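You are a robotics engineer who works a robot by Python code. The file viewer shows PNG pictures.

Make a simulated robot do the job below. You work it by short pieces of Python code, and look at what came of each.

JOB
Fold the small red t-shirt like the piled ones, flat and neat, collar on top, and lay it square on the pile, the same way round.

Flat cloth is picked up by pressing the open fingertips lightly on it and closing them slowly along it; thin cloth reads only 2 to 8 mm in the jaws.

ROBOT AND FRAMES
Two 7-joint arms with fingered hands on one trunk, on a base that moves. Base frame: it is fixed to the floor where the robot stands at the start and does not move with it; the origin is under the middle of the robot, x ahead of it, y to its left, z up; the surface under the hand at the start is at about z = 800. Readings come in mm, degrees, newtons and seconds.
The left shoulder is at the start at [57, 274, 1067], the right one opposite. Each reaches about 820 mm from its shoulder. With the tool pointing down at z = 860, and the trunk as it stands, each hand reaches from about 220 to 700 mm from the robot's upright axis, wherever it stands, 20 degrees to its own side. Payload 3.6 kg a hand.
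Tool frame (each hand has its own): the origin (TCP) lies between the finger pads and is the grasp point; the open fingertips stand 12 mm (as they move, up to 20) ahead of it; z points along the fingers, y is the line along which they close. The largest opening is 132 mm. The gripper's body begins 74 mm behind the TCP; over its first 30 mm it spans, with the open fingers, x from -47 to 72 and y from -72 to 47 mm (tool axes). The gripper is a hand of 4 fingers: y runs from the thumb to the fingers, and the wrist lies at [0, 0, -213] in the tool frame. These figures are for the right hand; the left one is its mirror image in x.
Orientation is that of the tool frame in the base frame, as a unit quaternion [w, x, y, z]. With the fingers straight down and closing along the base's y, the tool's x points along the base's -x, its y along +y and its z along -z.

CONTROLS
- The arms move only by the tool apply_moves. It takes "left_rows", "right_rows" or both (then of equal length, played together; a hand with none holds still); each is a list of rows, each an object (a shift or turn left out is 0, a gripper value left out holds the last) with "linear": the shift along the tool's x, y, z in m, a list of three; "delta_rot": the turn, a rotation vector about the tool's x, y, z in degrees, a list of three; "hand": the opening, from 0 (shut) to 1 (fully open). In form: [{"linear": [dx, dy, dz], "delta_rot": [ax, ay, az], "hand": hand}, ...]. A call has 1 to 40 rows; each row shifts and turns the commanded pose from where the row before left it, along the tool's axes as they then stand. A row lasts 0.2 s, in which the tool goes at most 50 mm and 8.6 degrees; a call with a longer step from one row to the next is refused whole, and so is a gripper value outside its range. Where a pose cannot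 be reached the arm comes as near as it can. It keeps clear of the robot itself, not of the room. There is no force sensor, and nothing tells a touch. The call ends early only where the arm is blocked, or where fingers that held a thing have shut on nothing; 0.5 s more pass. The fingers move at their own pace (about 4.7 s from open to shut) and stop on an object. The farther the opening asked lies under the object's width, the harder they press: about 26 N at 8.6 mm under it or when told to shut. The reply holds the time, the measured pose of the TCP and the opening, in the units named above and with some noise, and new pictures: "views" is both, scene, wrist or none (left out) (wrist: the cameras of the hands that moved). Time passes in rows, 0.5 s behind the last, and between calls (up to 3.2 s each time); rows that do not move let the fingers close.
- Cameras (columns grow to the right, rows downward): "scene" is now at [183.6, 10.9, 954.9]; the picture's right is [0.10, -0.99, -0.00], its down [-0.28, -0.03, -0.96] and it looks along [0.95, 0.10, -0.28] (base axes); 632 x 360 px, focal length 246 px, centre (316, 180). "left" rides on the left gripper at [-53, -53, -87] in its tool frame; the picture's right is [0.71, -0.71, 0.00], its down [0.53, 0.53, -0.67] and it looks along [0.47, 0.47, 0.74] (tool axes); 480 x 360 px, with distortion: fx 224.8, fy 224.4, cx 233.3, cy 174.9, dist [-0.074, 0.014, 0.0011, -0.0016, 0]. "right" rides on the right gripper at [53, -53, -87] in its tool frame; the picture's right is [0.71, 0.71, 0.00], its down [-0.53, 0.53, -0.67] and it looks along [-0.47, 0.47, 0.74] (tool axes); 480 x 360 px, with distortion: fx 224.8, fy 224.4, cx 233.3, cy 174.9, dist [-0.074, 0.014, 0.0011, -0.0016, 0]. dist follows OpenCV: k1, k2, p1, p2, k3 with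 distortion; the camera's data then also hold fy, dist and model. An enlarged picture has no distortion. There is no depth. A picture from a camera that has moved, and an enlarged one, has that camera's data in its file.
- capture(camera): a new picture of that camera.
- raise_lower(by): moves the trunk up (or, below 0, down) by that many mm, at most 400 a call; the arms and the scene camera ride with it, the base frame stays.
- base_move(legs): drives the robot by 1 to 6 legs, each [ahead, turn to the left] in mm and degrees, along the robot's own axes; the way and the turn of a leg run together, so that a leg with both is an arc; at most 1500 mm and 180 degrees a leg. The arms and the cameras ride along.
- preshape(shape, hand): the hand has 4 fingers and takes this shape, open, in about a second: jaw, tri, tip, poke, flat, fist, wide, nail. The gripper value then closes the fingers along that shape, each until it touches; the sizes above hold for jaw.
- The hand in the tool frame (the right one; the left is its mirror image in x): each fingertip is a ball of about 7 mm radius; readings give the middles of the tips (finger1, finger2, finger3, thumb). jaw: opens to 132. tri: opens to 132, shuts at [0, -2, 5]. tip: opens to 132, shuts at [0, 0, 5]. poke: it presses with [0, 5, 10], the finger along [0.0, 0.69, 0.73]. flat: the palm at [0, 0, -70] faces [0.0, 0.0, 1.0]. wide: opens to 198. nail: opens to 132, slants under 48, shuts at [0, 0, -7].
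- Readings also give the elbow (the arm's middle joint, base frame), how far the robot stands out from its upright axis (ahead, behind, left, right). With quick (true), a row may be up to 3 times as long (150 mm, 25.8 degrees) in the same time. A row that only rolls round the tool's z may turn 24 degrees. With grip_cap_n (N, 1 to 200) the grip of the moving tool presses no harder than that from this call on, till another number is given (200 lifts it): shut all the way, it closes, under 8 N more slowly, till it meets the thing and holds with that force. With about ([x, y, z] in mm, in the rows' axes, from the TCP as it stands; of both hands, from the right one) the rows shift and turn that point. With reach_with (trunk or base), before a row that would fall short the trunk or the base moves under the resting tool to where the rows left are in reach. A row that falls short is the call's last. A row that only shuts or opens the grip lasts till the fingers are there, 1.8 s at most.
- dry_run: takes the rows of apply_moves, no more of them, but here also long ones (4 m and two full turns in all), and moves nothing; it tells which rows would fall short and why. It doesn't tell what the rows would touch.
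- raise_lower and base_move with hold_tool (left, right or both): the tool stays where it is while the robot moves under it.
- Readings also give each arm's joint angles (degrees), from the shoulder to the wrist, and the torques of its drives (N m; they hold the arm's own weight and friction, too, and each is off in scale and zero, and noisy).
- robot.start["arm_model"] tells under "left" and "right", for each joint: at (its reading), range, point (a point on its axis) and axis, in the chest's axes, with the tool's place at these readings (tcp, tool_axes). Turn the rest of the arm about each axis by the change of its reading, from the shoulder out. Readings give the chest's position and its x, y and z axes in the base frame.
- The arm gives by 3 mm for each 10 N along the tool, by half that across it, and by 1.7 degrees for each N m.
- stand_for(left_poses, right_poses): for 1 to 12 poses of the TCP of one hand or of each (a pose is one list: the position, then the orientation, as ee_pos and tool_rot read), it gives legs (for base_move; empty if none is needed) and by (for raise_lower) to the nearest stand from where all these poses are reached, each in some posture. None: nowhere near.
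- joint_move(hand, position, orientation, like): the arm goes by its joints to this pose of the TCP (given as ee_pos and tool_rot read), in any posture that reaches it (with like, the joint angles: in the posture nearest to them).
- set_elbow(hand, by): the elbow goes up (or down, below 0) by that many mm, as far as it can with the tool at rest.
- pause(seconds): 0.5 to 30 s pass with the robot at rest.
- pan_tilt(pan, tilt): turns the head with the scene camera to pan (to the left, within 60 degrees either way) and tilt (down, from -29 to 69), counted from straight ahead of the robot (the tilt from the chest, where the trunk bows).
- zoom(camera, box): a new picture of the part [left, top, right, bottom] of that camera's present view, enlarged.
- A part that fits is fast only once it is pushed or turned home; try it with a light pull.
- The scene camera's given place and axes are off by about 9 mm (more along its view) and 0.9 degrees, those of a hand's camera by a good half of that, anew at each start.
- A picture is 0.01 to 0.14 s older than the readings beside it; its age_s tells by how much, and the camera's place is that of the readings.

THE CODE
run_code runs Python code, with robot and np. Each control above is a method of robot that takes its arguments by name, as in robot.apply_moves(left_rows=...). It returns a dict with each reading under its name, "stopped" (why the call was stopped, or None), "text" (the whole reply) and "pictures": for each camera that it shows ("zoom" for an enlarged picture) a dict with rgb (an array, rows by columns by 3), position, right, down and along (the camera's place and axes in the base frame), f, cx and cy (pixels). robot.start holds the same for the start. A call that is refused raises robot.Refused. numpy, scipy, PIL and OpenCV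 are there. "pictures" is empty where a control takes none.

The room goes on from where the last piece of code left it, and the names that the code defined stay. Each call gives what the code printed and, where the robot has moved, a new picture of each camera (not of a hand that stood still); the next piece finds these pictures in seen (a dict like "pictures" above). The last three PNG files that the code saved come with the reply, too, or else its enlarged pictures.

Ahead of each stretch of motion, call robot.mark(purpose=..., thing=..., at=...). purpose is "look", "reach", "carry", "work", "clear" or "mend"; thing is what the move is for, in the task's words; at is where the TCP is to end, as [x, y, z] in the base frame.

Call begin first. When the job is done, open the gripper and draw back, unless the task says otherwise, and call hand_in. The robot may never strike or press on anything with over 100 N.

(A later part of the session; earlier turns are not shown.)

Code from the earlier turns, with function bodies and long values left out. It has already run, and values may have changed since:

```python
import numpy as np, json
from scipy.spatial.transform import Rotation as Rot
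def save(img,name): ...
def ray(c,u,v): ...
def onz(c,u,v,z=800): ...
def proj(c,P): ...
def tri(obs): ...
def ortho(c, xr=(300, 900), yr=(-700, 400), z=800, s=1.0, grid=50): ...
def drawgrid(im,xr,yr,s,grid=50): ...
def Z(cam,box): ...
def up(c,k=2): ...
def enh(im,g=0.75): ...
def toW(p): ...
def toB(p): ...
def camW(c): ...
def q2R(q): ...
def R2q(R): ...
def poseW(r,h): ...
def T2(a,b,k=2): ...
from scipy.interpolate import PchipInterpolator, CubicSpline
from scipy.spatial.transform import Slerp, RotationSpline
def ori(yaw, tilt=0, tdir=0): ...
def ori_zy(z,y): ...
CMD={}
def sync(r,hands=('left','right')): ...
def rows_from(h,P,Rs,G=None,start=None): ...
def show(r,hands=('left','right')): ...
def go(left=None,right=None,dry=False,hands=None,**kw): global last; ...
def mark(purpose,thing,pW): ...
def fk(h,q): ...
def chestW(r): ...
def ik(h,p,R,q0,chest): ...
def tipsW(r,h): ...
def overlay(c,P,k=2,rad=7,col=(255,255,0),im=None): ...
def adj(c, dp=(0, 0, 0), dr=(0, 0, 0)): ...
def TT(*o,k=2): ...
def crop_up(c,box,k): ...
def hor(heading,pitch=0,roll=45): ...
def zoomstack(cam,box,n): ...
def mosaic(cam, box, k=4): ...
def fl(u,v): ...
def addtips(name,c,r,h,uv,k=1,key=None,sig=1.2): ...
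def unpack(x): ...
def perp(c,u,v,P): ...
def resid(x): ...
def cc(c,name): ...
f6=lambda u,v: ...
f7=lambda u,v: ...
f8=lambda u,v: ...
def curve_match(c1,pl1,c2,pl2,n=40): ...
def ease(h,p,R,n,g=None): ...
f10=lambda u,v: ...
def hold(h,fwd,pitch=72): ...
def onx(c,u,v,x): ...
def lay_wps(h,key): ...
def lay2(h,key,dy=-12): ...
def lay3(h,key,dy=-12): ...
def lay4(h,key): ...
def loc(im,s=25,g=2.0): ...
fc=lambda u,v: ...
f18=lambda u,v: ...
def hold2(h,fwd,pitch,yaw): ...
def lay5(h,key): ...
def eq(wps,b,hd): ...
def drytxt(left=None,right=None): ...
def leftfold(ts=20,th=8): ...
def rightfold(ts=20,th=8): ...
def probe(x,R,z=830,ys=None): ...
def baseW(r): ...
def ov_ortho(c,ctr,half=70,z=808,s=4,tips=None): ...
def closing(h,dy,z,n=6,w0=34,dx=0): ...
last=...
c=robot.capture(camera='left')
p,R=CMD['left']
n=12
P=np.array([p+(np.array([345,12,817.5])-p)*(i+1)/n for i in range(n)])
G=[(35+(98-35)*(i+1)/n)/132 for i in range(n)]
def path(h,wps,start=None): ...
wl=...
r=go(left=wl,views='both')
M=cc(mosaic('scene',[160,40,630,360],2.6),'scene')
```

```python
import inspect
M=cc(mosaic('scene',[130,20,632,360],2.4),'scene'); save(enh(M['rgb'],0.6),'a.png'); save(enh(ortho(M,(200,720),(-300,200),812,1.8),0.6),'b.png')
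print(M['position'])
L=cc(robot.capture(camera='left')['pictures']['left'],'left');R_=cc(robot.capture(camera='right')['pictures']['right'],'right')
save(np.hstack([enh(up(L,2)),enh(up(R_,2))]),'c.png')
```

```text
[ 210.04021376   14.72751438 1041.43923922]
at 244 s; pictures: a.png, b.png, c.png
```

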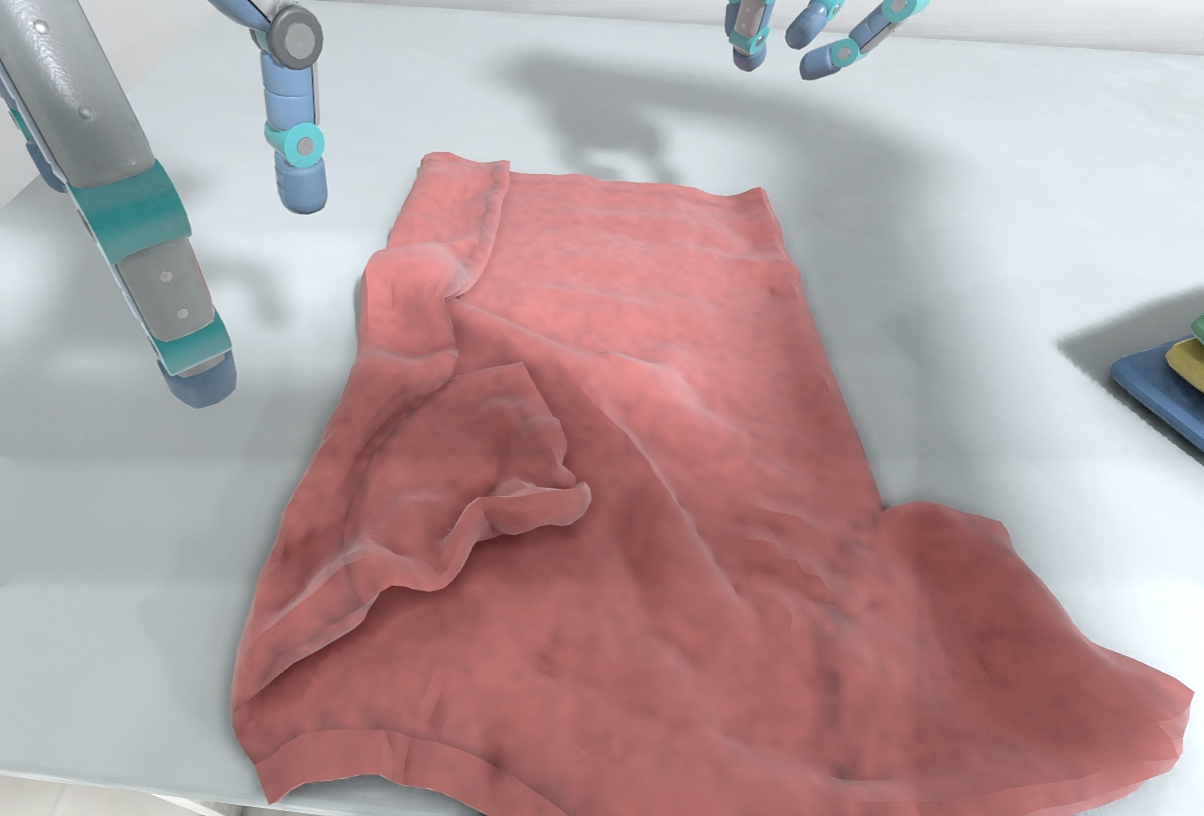

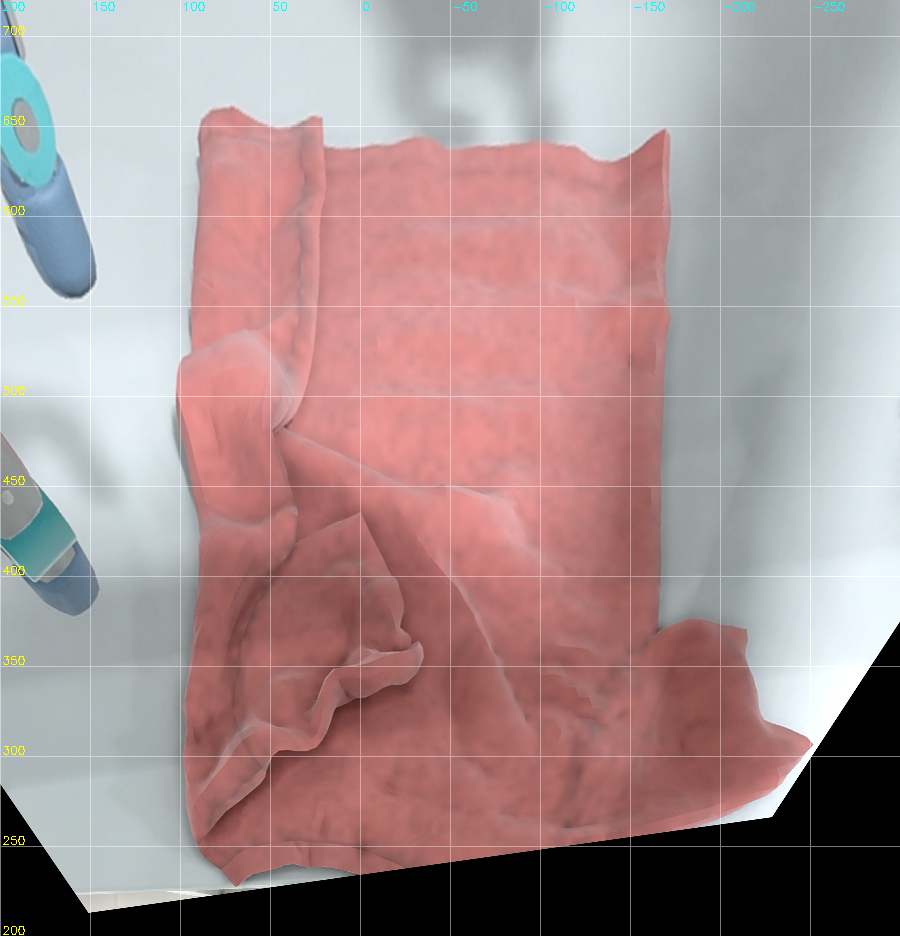

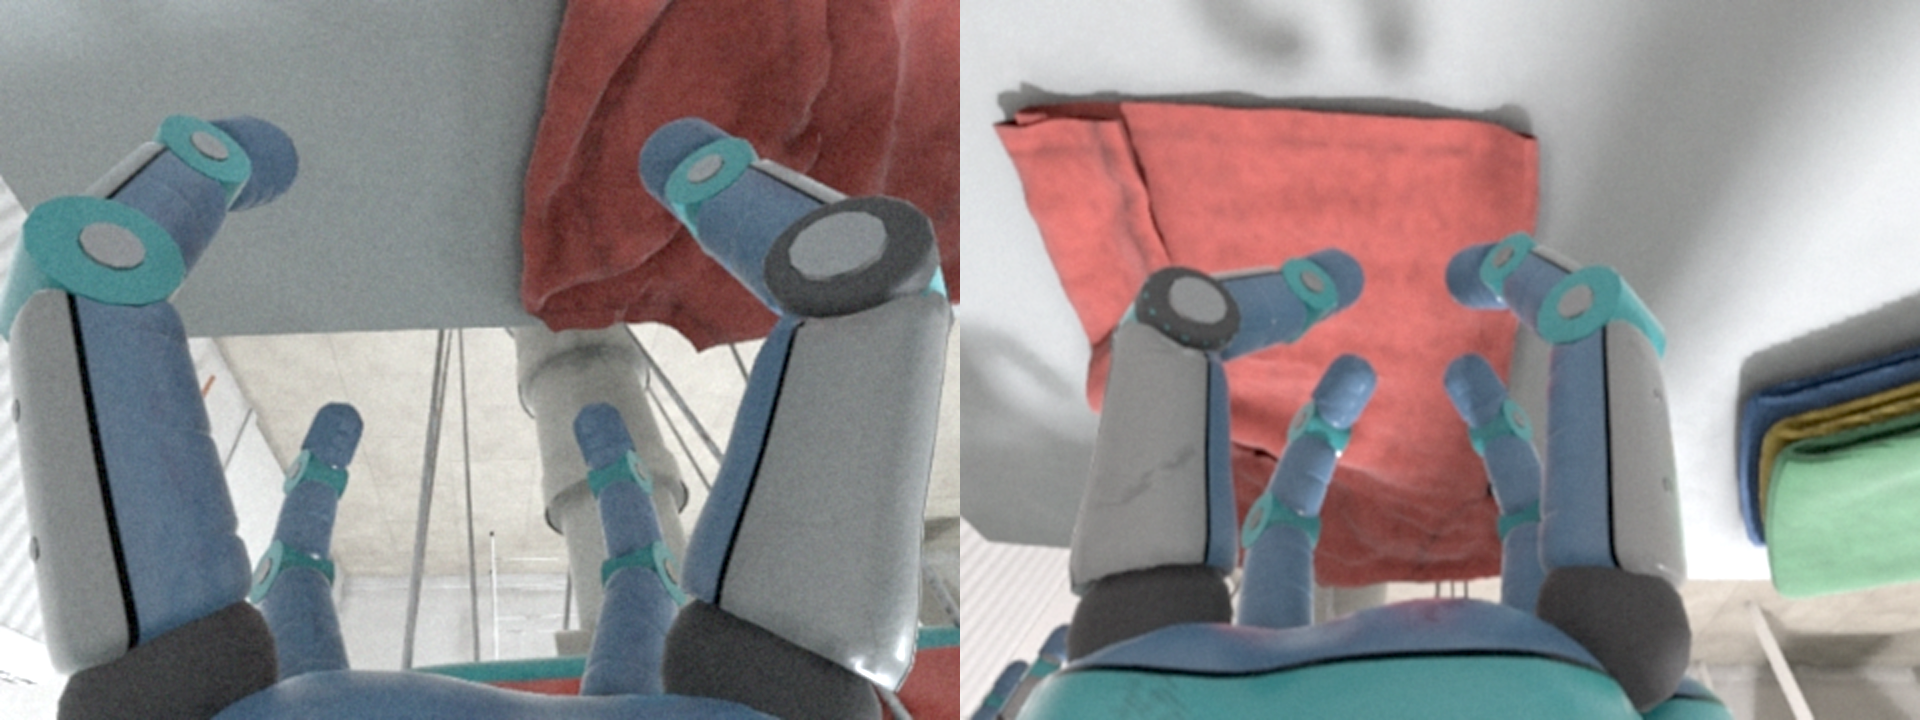

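```python
mark('look','red t-shirt',CMD['left'][0])
r=robot.pan_tilt(pan=-8,tilt=60); sync(r)
M=cc(mosaic('scene',[110,0,560,360],2.4),'scene'); save(enh(M['rgb'],0.6),'a.png'); save(enh(ortho(M,(160,720),(-300,200),808,1.8),0.6),'b.png')
print(M['position'],baseW(r))
```

```text
[ 194.67689075    2.64884178 1023.59747083] (array([43.7,  0.4]), np.float64(6.4))
at 245 s; pictures: scene, a.png, b.png
```

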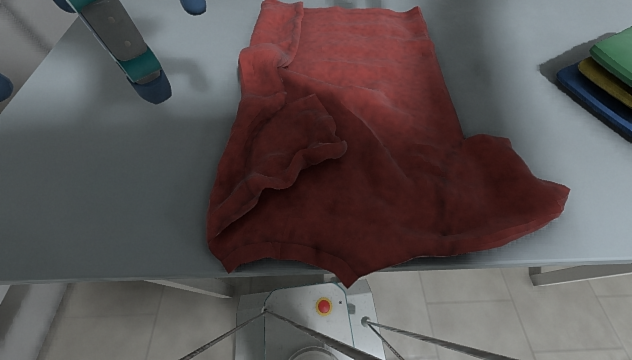

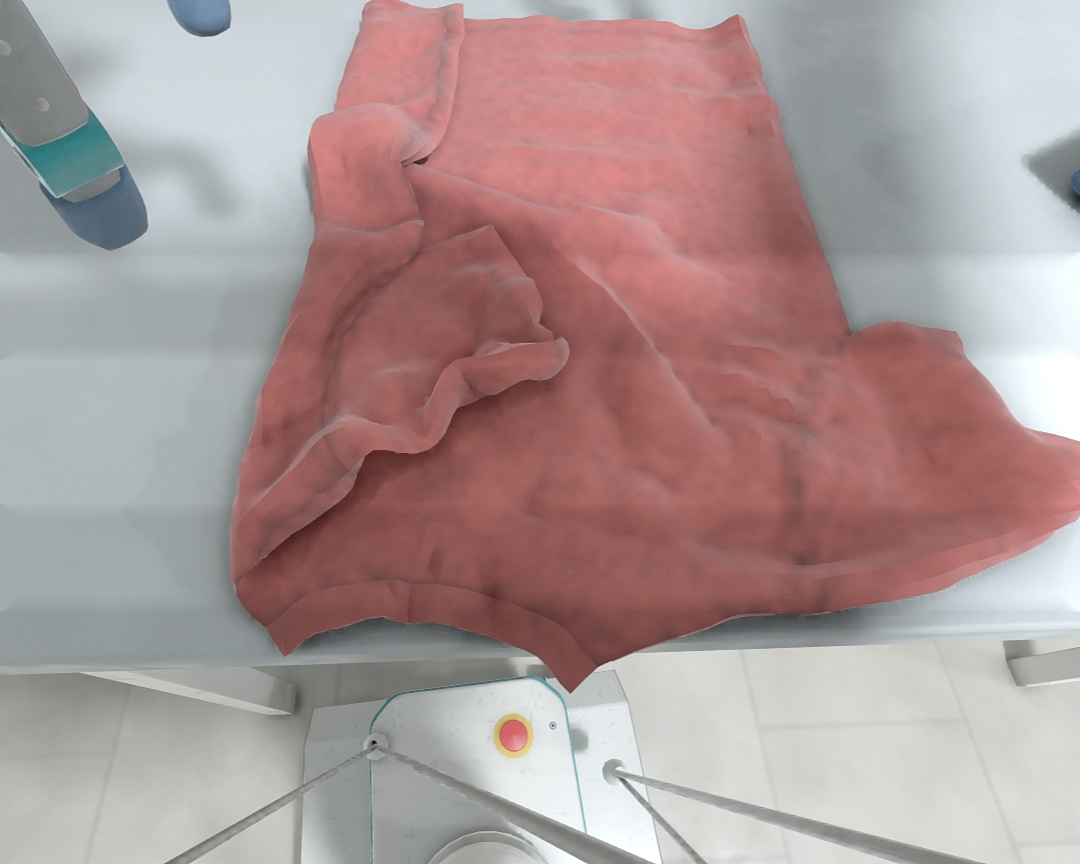

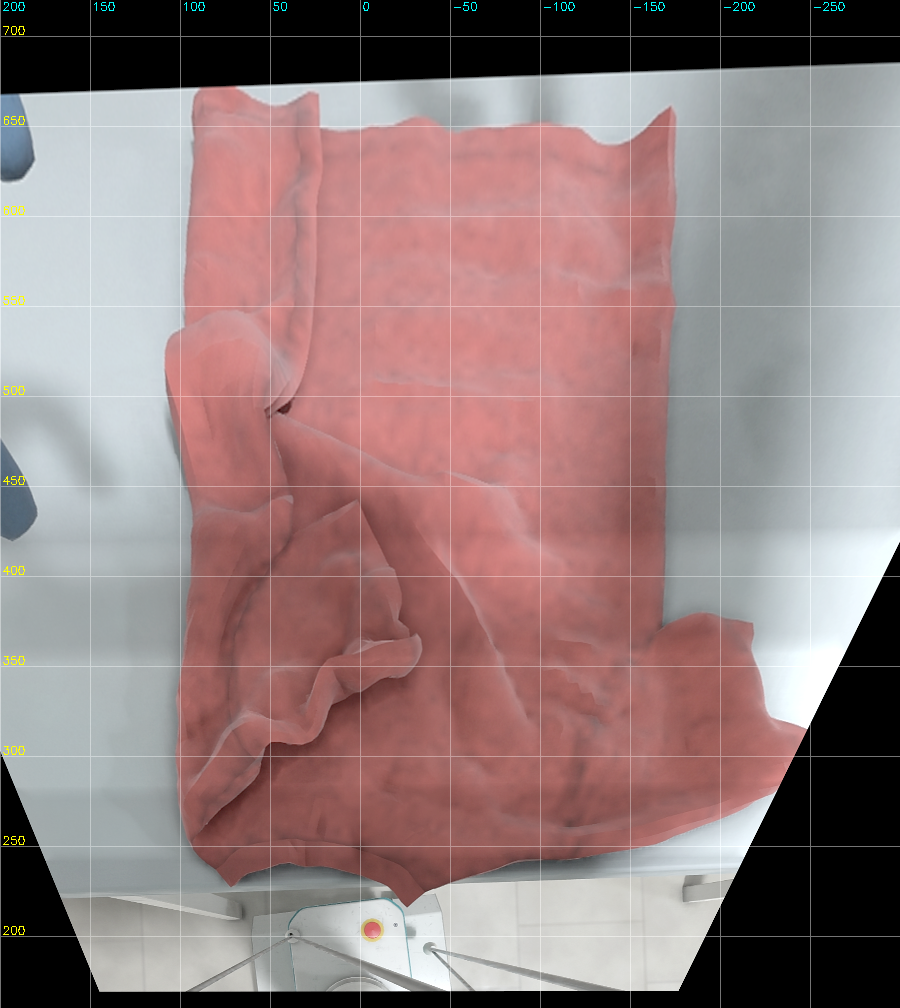

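```python
for t in (10,15,20):
    print(t,drytxt(left=[(6,(340,80,880),ori(135)),(6,(340,76,816),ori(135))],right=[(6,(596,50,880),ori(225,t,0)),(6,(598,58,822),ori(225,t,0)),(2,(636,50,822),ori(225,t,0))]))
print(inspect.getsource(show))
```

```text
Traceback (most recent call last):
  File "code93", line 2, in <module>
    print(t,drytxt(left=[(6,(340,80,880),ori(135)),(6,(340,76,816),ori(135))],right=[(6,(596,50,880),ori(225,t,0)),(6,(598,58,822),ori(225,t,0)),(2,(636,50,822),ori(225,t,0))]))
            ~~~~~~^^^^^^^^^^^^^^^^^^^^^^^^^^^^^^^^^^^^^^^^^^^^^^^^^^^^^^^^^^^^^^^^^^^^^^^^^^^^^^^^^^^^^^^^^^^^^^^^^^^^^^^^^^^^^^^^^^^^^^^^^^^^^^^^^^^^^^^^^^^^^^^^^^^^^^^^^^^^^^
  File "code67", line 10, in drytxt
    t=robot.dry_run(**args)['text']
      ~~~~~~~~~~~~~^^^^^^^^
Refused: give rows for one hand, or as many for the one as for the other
at 245 s; pictures: none, as the robot has not moved
```

```python
for t in (10,15,20):
    print(t,drytxt(left=[(6,(340,80,880),ori(135)),(8,(340,76,816),ori(135))],right=[(6,(596,50,880),ori(225,t,0)),(6,(598,58,822),ori(225,t,0)),(2,(636,50,822),ori(225,t,0))]))
```

```text
10 every row is in reach
15 every row is in reach
20 every row is in reach
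at 245 s; pictures: scene
```

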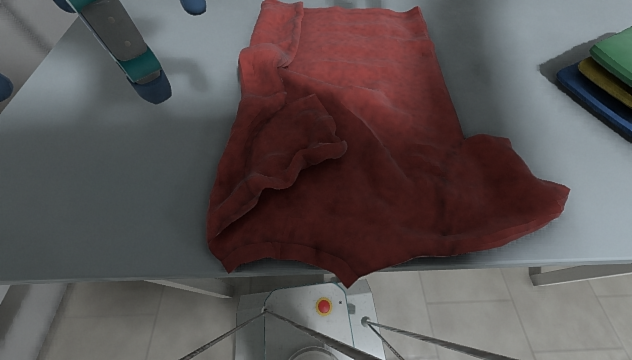

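```python
mark('mend','red t-shirt',(598,57,820))
r=go(left=[(8,(340,80,880),ori(135),34),(5,(340,74,830),ori(135),34),(3,(340,74,816.5),ori(135),34)],
     right=[(8,(596,40,890),ori(225,10,0),34),(5,(598,57,832),ori(225,10,0),34),(3,(598,57,819.5),ori(225,10,0),34)])
print(tipsW(r,'left').round(1),tipsW(r,'right').round(1))
M=cc(mosaic('scene',[110,0,560,360],2.0),'scene'); save(enh(M['rgb'],0.6),'a.png')
```

```text
left 16 rows, max step 11.4 mm 0.0 deg
right 16 rows, max step 29.5 mm 0.7 deg
t 248.5 stopped None
left p [339.7  73.6 819. ] err [-0.3 -0.4  2.5] z [-0. -0. -1.] y [-0.71  0.7   0.  ] w 34.7 q [68.0, 25.0, -85.0, 111.0, -114.0, 82.0, 50.0] elb [ 337.  359. 1083.]
right p [598.2  56.7 820.5] err [ 0.2 -0.3  1. ] z [ 0.18 -0.   -0.98] y [-0.7  -0.71 -0.13] w 34.3 q [85.0, 6.0, -97.0, 46.0, -91.0, 63.0, 21.0] elb [ 406. -164. 1139.]
chest [4.700e+01 1.000e+00 1.181e+03]
[[355.7  89.4 814.8]
 [323.6  90.1 814.1]
 [322.9  57.7 813.3]
 [356.4  56.7 814.3]] [[616.2  39.7 818.2]
 [582.3  39.2 812.4]
 [583.4  73.2 812.7]
 [616.3  74.4 818.8]]
at 249 s; pictures: scene, right, left, a.png
```

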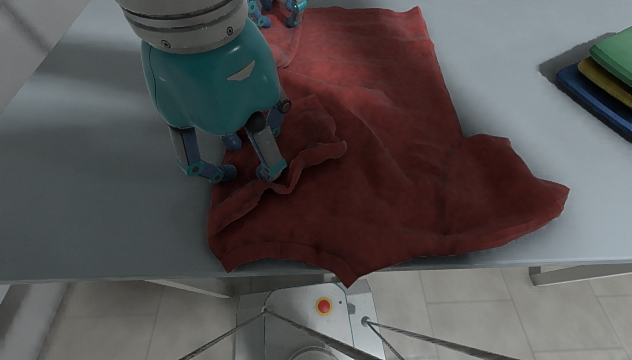

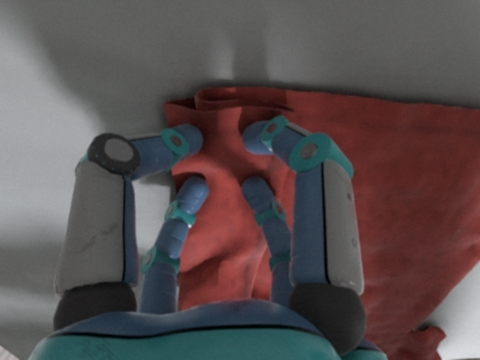

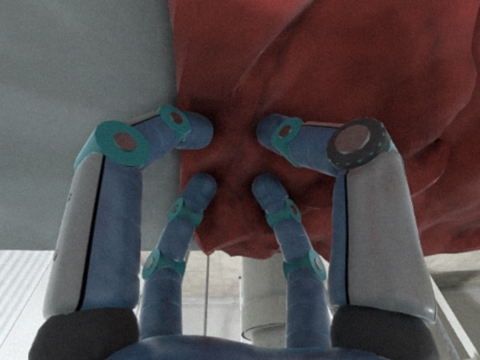

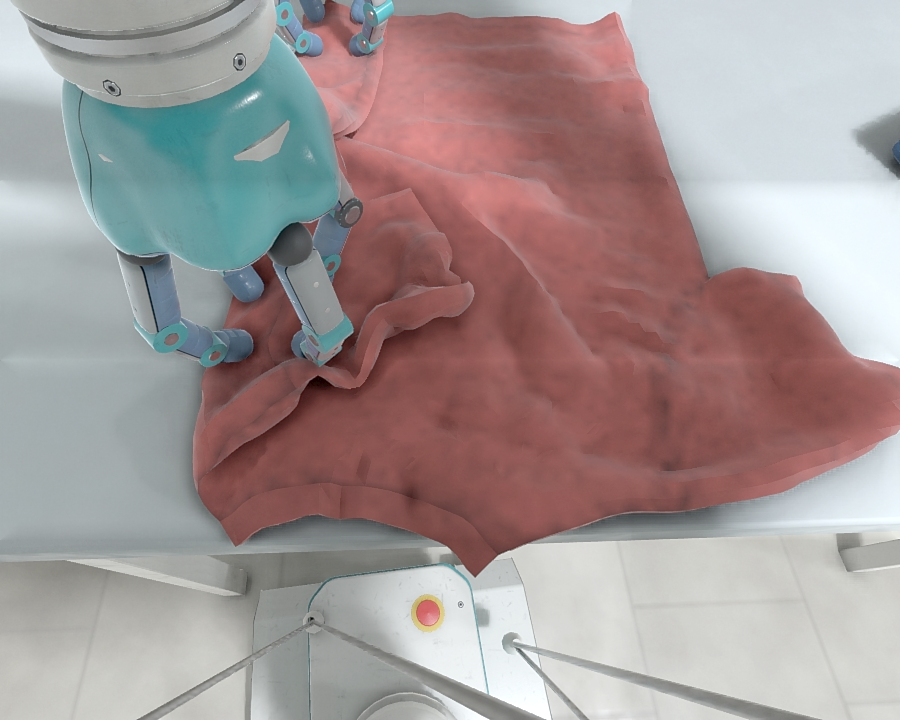

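```python
mark('mend','red t-shirt',(632,49,818))
r=go(right=[(1,(599,57,818.5),ori(225,10,0),34),(7,(632,49,818.5),ori(225,10,0),34)])
M=cc(mosaic('scene',[110,0,560,360],2.0),'scene'); save(enh(M['rgb'],0.6),'a.png')
L=cc(robot.capture(camera='left')['pictures']['left'],'left');R_=cc(robot.capture(camera='right')['pictures']['right'],'right')
save(np.hstack([enh(up(L,2)),enh(up(R_,2))]),'c.png')
```

```text
right 8 rows, max step 7.8 mm 0.0 deg
t 250.6 stopped None
right p [632.   49.2 819.2] err [0.  0.2 0.7] z [ 0.17 -0.   -0.98] y [-0.7  -0.71 -0.12] w 34.2 q [83.0, -1.0, -94.0, 24.0, -87.0, 64.0, 5.0] elb [ 387. -130. 1120.]
chest [4.700e+01 1.000e+00 1.181e+03]
at 252 s; pictures: scene, right, a.png, c.png
```

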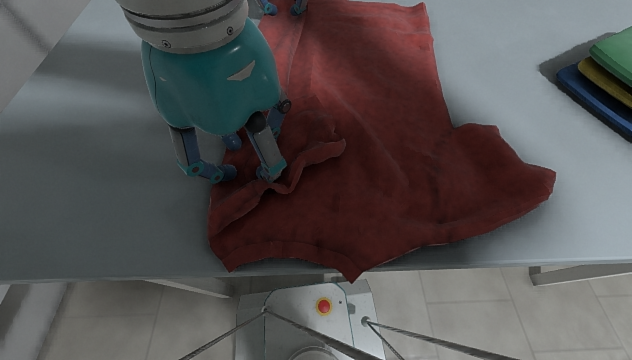

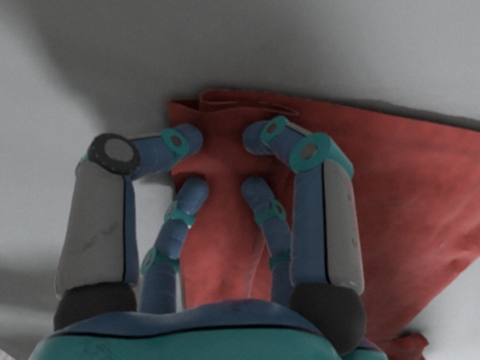

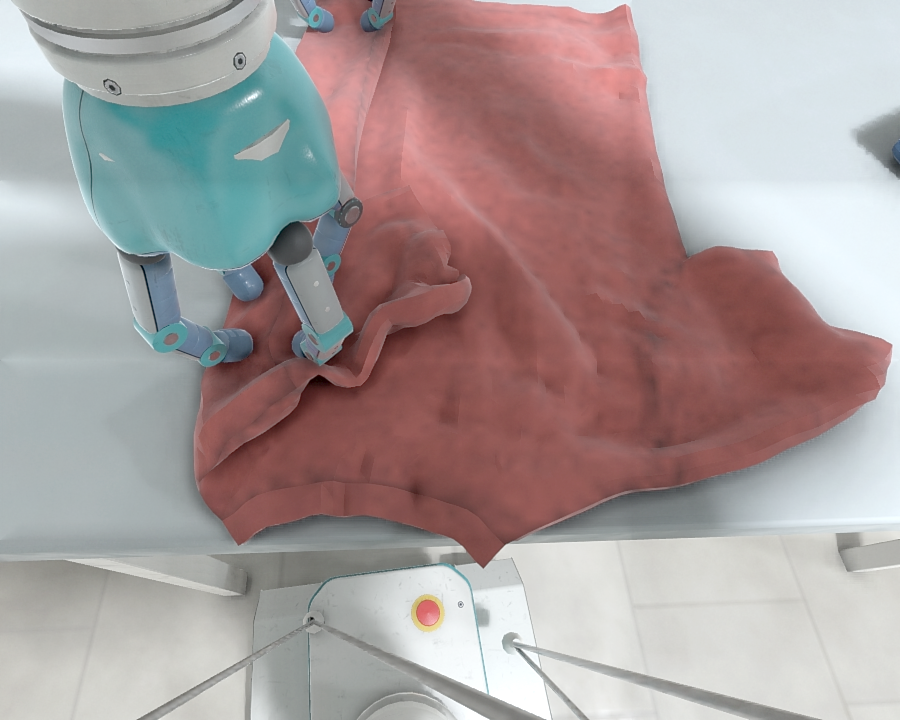

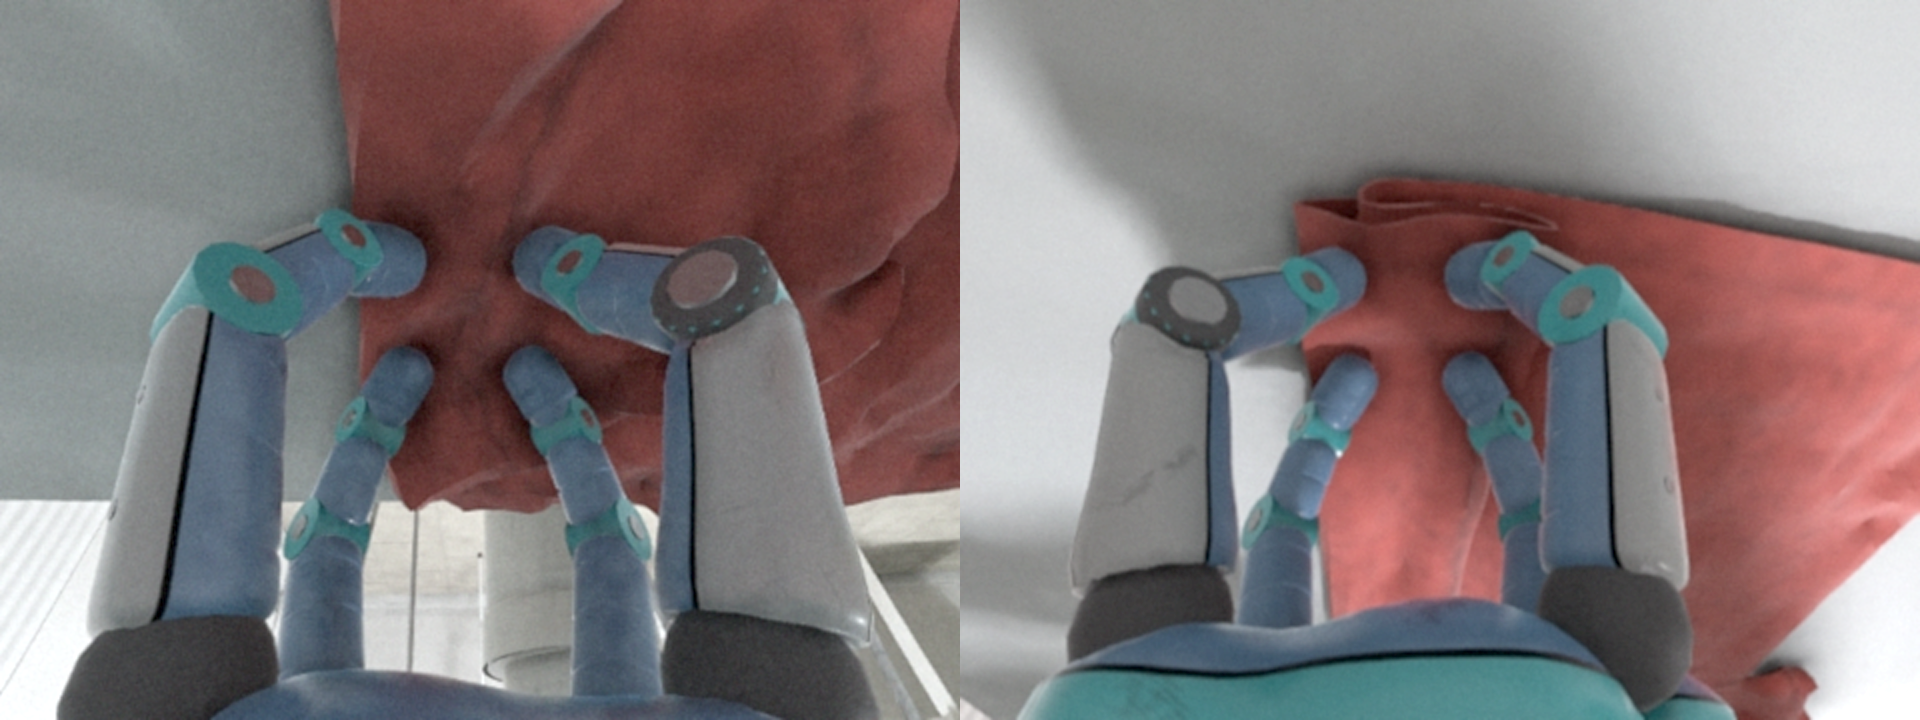

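```python
M=cc(mosaic('scene',[150,0,590,320],2.4),'scene'); save(enh(ortho(M,(190,720),(-300,200),808,1.8),0.6),'b.png')
Lz=cc(Z('left',[200,0,480,260]),'left'); save(enh(up(Lz,2),0.7),'c.png')
S2=cc(Z('scene',[200,90,380,260]),'scene'); save(enh(up(S2,2),0.7),'a.png')
```

```text
at 254 s; pictures: b.png, c.png, a.png
```

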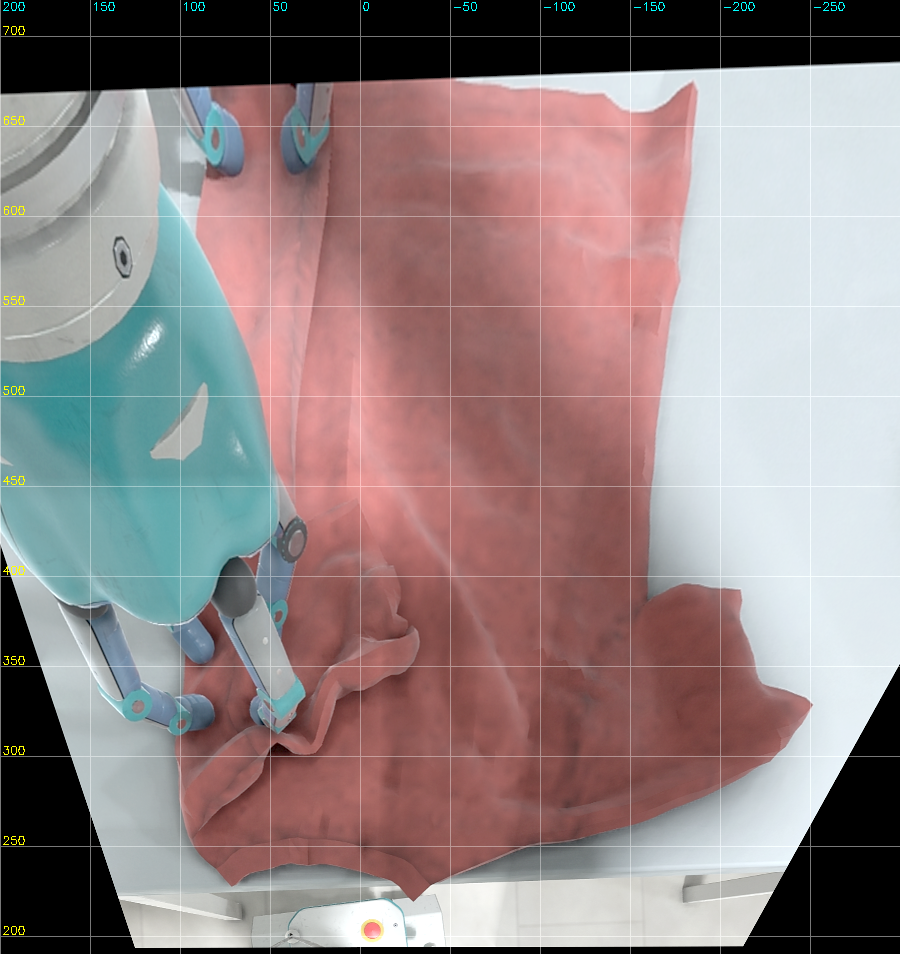

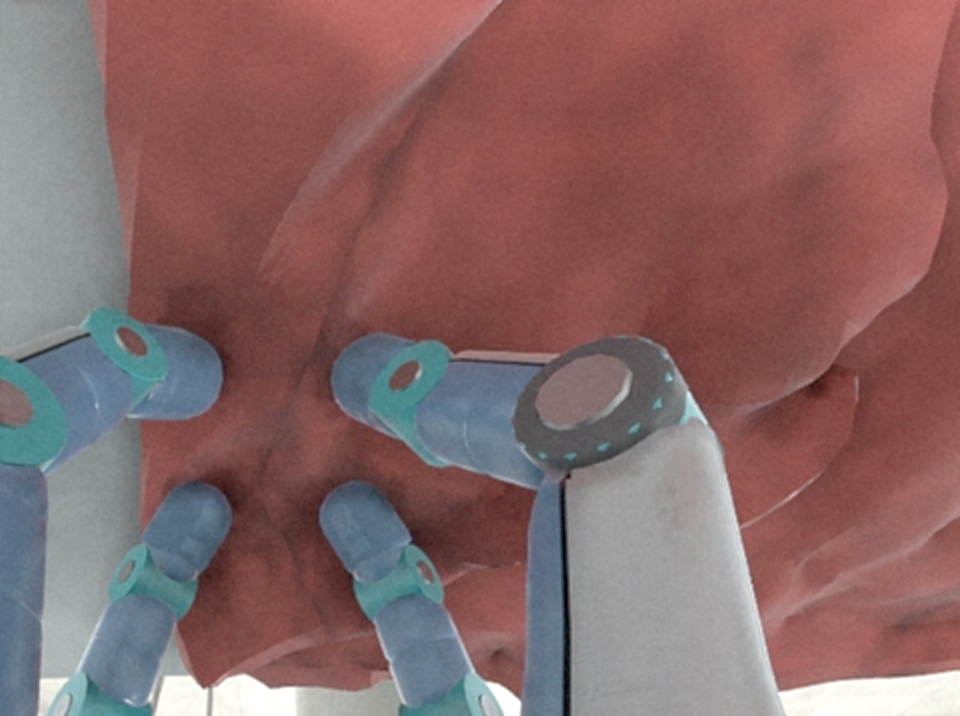

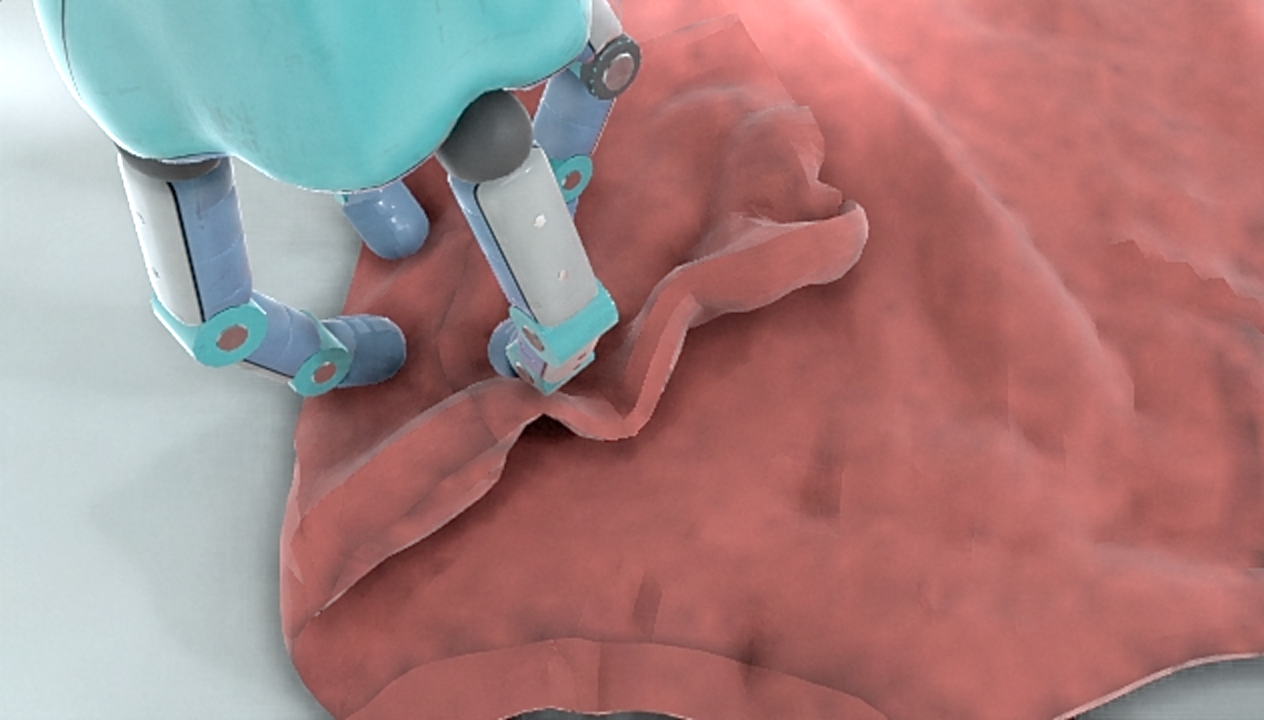

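```python
mark('mend','red t-shirt, left sleeve',(345,28,817))
Lw=[(3,(340,73,842),ori(135),34),(5,(344,36,858),ori(135),15),(5,(345,28,830),ori(135),15),(3,(345,28,817),ori(135),15)]
Rw=[(3,(626,46,860),ori(225,10,0),34),(6,(510,-130,915),ori(238,4,0),34),(7,(345,-235,900),ori(255),34)]
print(drytxt(Lw,Rw))
r=go(left=Lw,right=Rw)
M=cc(mosaic('scene',[150,0,590,320],2.0),'scene'); save(enh(M['rgb'],0.6),'a.png')
```

```text
every row is in reach
left 16 rows, max step 10.8 mm 0.0 deg
right 16 rows, max step 46.9 mm 2.5 deg
t 257.2 stopped None
left p [345.   27.7 819. ] err [ 0.  -0.3  2. ] z [-0. -0. -1.] y [-0.71  0.7   0.  ] w 15.6 q [70.0, 16.0, -85.0, 103.0, -113.0, 83.0, 51.0] elb [ 344.  313. 1080.]
right p [ 344.8 -235.6  899.2] err [-0.2 -0.6 -0.8] z [ 0.01 -0.   -1.  ] y [-0.26 -0.97  0.  ] w 33.7 q [86.0, 75.0, -106.0, 144.0, -107.0, 64.0, 20.0] elb [ 335. -490. 1250.]
chest [4.700e+01 1.000e+00 1.182e+03]
at 257 s; pictures: scene, right, left, a.png
```

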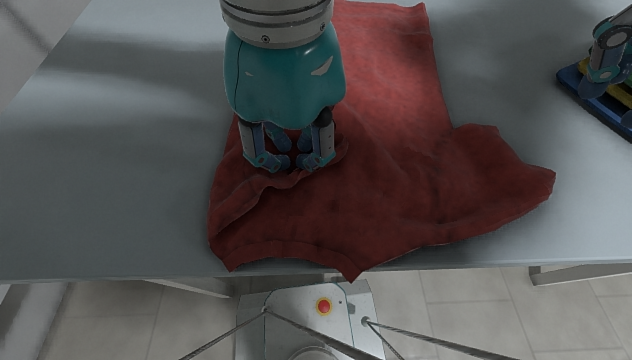

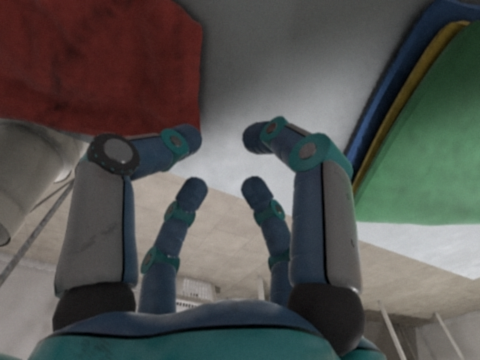

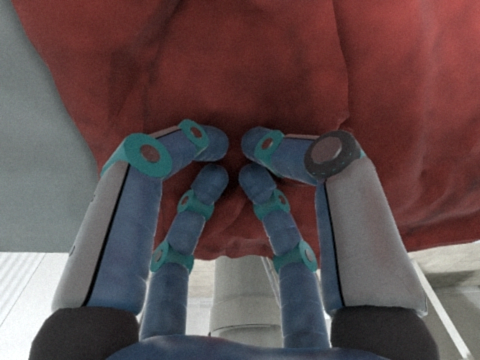

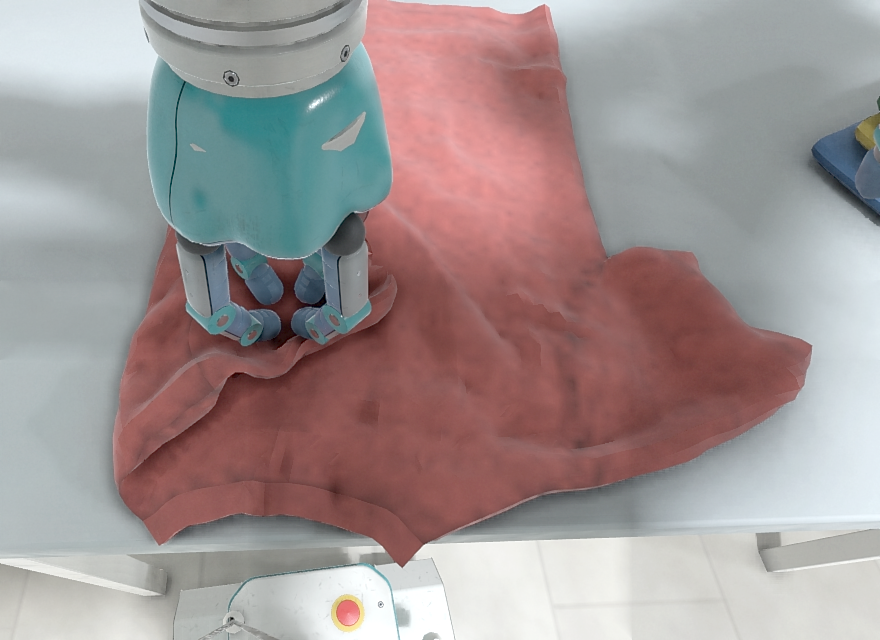

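```python
mark('mend','red t-shirt, left sleeve',(345,28,817))
r=go(left=[(12,(345,28,817.3),ori(135),88)])
print(tipsW(r,'left').round(1))
M=cc(mosaic('scene',[150,0,590,320],2.0),'scene'); save(enh(M['rgb'],0.6),'a.png')
```

```text
left 12 rows, max step 0.0 mm 0.0 deg
t 260.4 stopped None
left p [344.7  27.7 818.8] err [-0.3 -0.3  1.5] z [-0.  0. -1.] y [-0.71  0.7   0.  ] w 34.3 q [70.0, 16.0, -85.0, 103.0, -113.0, 83.0, 51.0] elb [ 344.  313. 1080.]
chest [4.800e+01 1.000e+00 1.182e+03]
[[359.2  42.4 814.9]
 [329.9  42.7 814.9]
 [330.7  14.1 814.2]
 [361.9  11.1 813.3]]
at 261 s; pictures: scene, left, a.png
```

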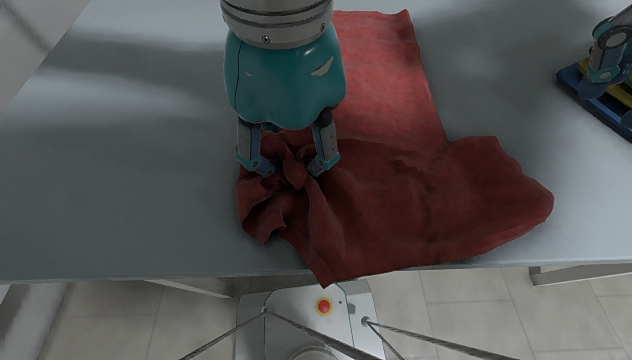

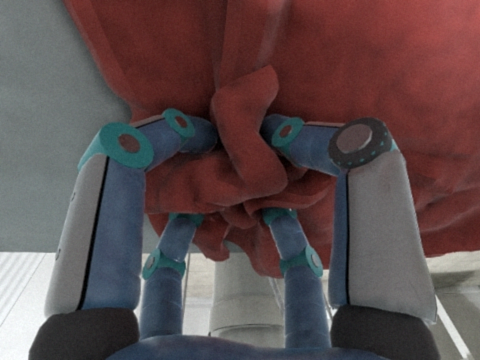

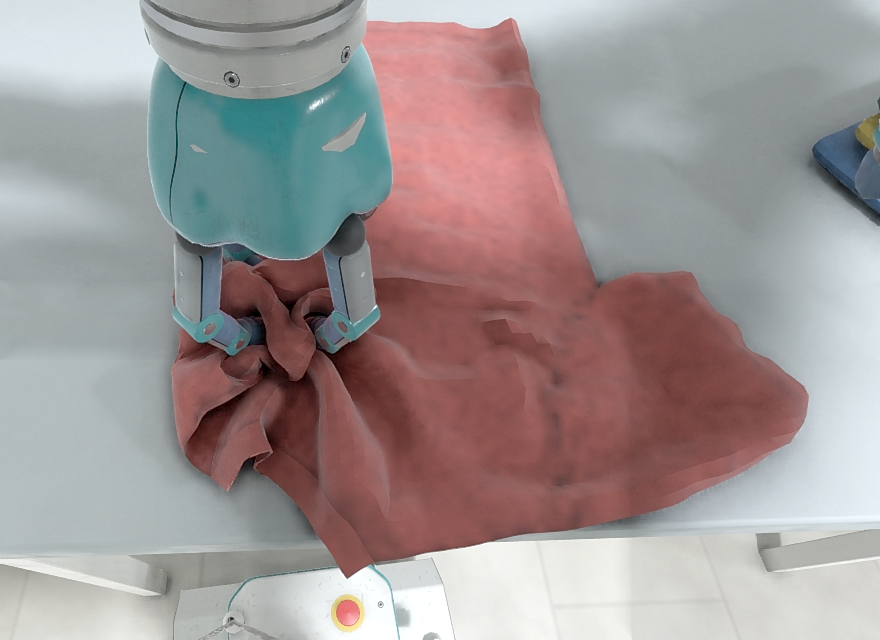

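```python
print(r['text'])
c=robot.capture(camera='left'); print({k:v for k,v in c.items() if k not in('pictures',)})
save(enh(up(c['pictures']['left'],2)),'c.png')
print(robot.start['text'][:3000])
```

```text
time: 260.4
left_ee_pos: [529.3, 99.7, 818.8]
left_tool_rot: [-0.001, -0.3, 0.954, 0.001]
left_gripper_width: 34.3
left_shape: jaw
left_fingertips: [[-20.7, 0.0, 3.9], [-0.3, 21.1, 4.0], [19.5, 0.4, 4.6], [-0.3, -23.9, 5.4]]
left_joint angles: [70.0, 16.4, -84.8, 103.3, -112.9, 83.0, 50.7]
left_joint torques: [12.16, 0.72, 2.66, 0.66, -0.17, -0.01, 0.02]
left_elbow: [580.9, 380.8, 1080.1]
right_ee_pos: [481.3, -159.0, 899.1]
right_tool_rot: [0.0, 0.975, -0.222, 0.002]
right_gripper_width: 33.7
right_shape: jaw
right_fingertips: [[24.2, -0.3, 5.5], [-0.1, 24.2, 6.8], [-24.5, 0.4, 6.2], [-0.2, -24.9, 4.9]]
right_joint angles: [86.1, 74.7, -105.6, 143.6, -107.3, 63.5, 19.7]
right_joint torques: [8.17, 4.64, 3.01, 1.35, -0.07, -0.01, -0.02]
right_elbow: [424.9, -407.9, 1250.1]
left joints allow a turn about the tool's z of: [230.0, -140.0]
trunk travel left (down, up): [-458.0, 218.0]
robot x, y, heading: [228.3, 127.7, -4.1]
stands out: [410.0, 260.0, 360.0, 590.0]
chest position: [232.2, 127.5, 1181.5]
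chest axes: [[0.9973, -0.0714, -0.0193], [0.0715, 0.9974, 0.0001], [0.0192, -0.0015, 0.9998]]
head pan, tilt: [-7.9, 60.1]
{'stopped': None, 'text': 'taken', 'taken': ''}
time: 0.0
left_ee_pos: [404.4, 100.0, 1063.0]
left_tool_rot: [-0.002, -0.003, 1.0, -0.001]
left_gripper_width: 131.9
left_shape: jaw
left_fingertips: [[-73.6, 0.2, 5.0], [0.5, 72.7, 5.1], [73.1, 0.3, 5.5], [-0.1, -73.2, 5.0]]
left_joint angles: [119.7, 49.8, -75.5, 97.1, -58.6, 97.0, -14.1]
left_joint torques: [13.11, 3.15, 3.35, -3.38, -0.21, -0.02, 0.05]
left_elbow: [309.1, 368.9, 1228.0]
right_ee_pos: [413.7, -266.2, 1120.8]
right_tool_rot: [0.001, -0.002, 1.0, 0.0]
right_gripper_width: 131.9
right_shape: jaw
right_fingertips: [[71.6, -0.3, 4.8], [-0.8, 71.9, 5.6], [-71.6, 0.1, 4.5], [-0.2, -72.9, 4.4]]
right_joint angles: [138.9, 72.8, -102.4, 96.2, -49.9, 98.9, 137.6]
right_joint torques: [8.72, -1.58, 3.54, -2.17, -0.07, 0.06, -0.03]
right_elbow: [205.9, -459.8, 1271.9]
trunk travel left (down, up): [-318.0, 358.0]
robot x, y, heading: [-0.2, 2.1, 0.1]
stands out: [500.0, 250.0, 430.0, 530.0]
chest position: [18.3, 0.1, 1040.4]
chest axes: [[0.9965, 0.0, -0.0836], [0.0, 1.0, 0.0], [0.0836, 0.0, 0.9965]]
head pan, tilt: [5.9, 16.3]
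at 264 s; pictures: c.png
```

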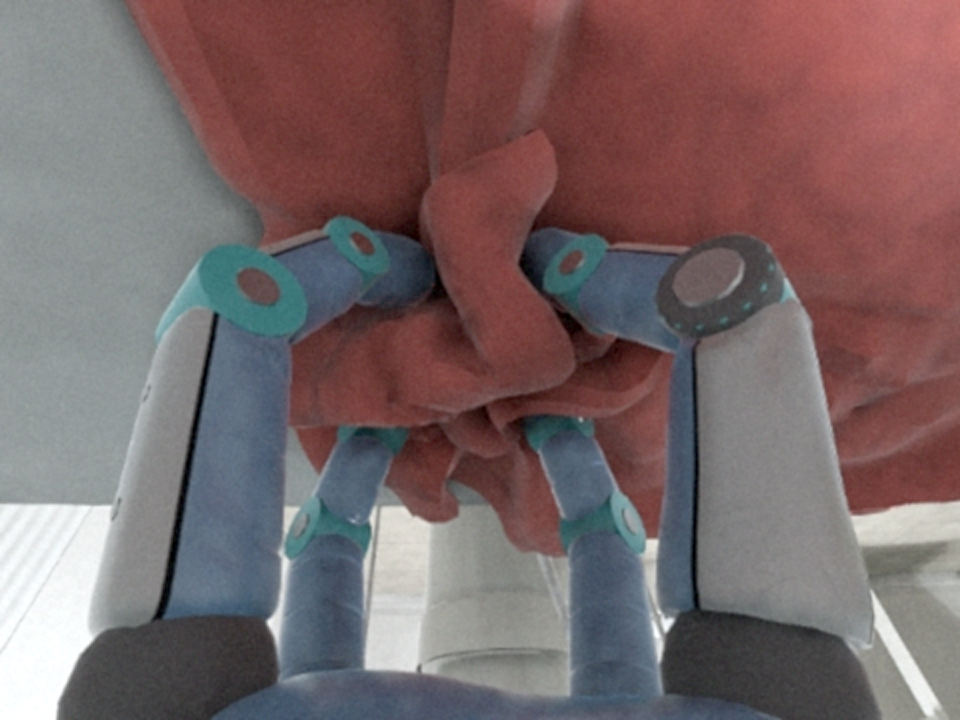

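```python
d=robot.dry_run(left_rows=[{'linear':[0,0,0]}]); print({k:v for k,v in d.items() if k!='pictures'})
S2=cc(Z('scene',[200,100,400,300]),'scene'); save(enh(up(S2,2),0.7),'a.png')
M=cc(mosaic('scene',[150,0,590,320],2.4),'scene'); save(enh(ortho(M,(190,720),(-300,200),808,1.8),0.6),'b.png')
```

```text
{'stopped': None, 'text': 'every row is in reach\nleft fingertips at the last pose, as now bent (base frame): [[547.0, 112.0, 814.0], [517.0, 117.0, 814.0], [513.0, 89.0, 813.0], [543.0, 80.0, 813.0]]', 'every row is in reach': '', 'left fingertips at the last pose, as now bent (base frame)': [[547.0, 112.0, 814.0], [517.0, 117.0, 814.0], [513.0, 89.0, 813.0], [543.0, 80.0, 813.0]]}
at 264 s; pictures: scene, a.png, b.png
```

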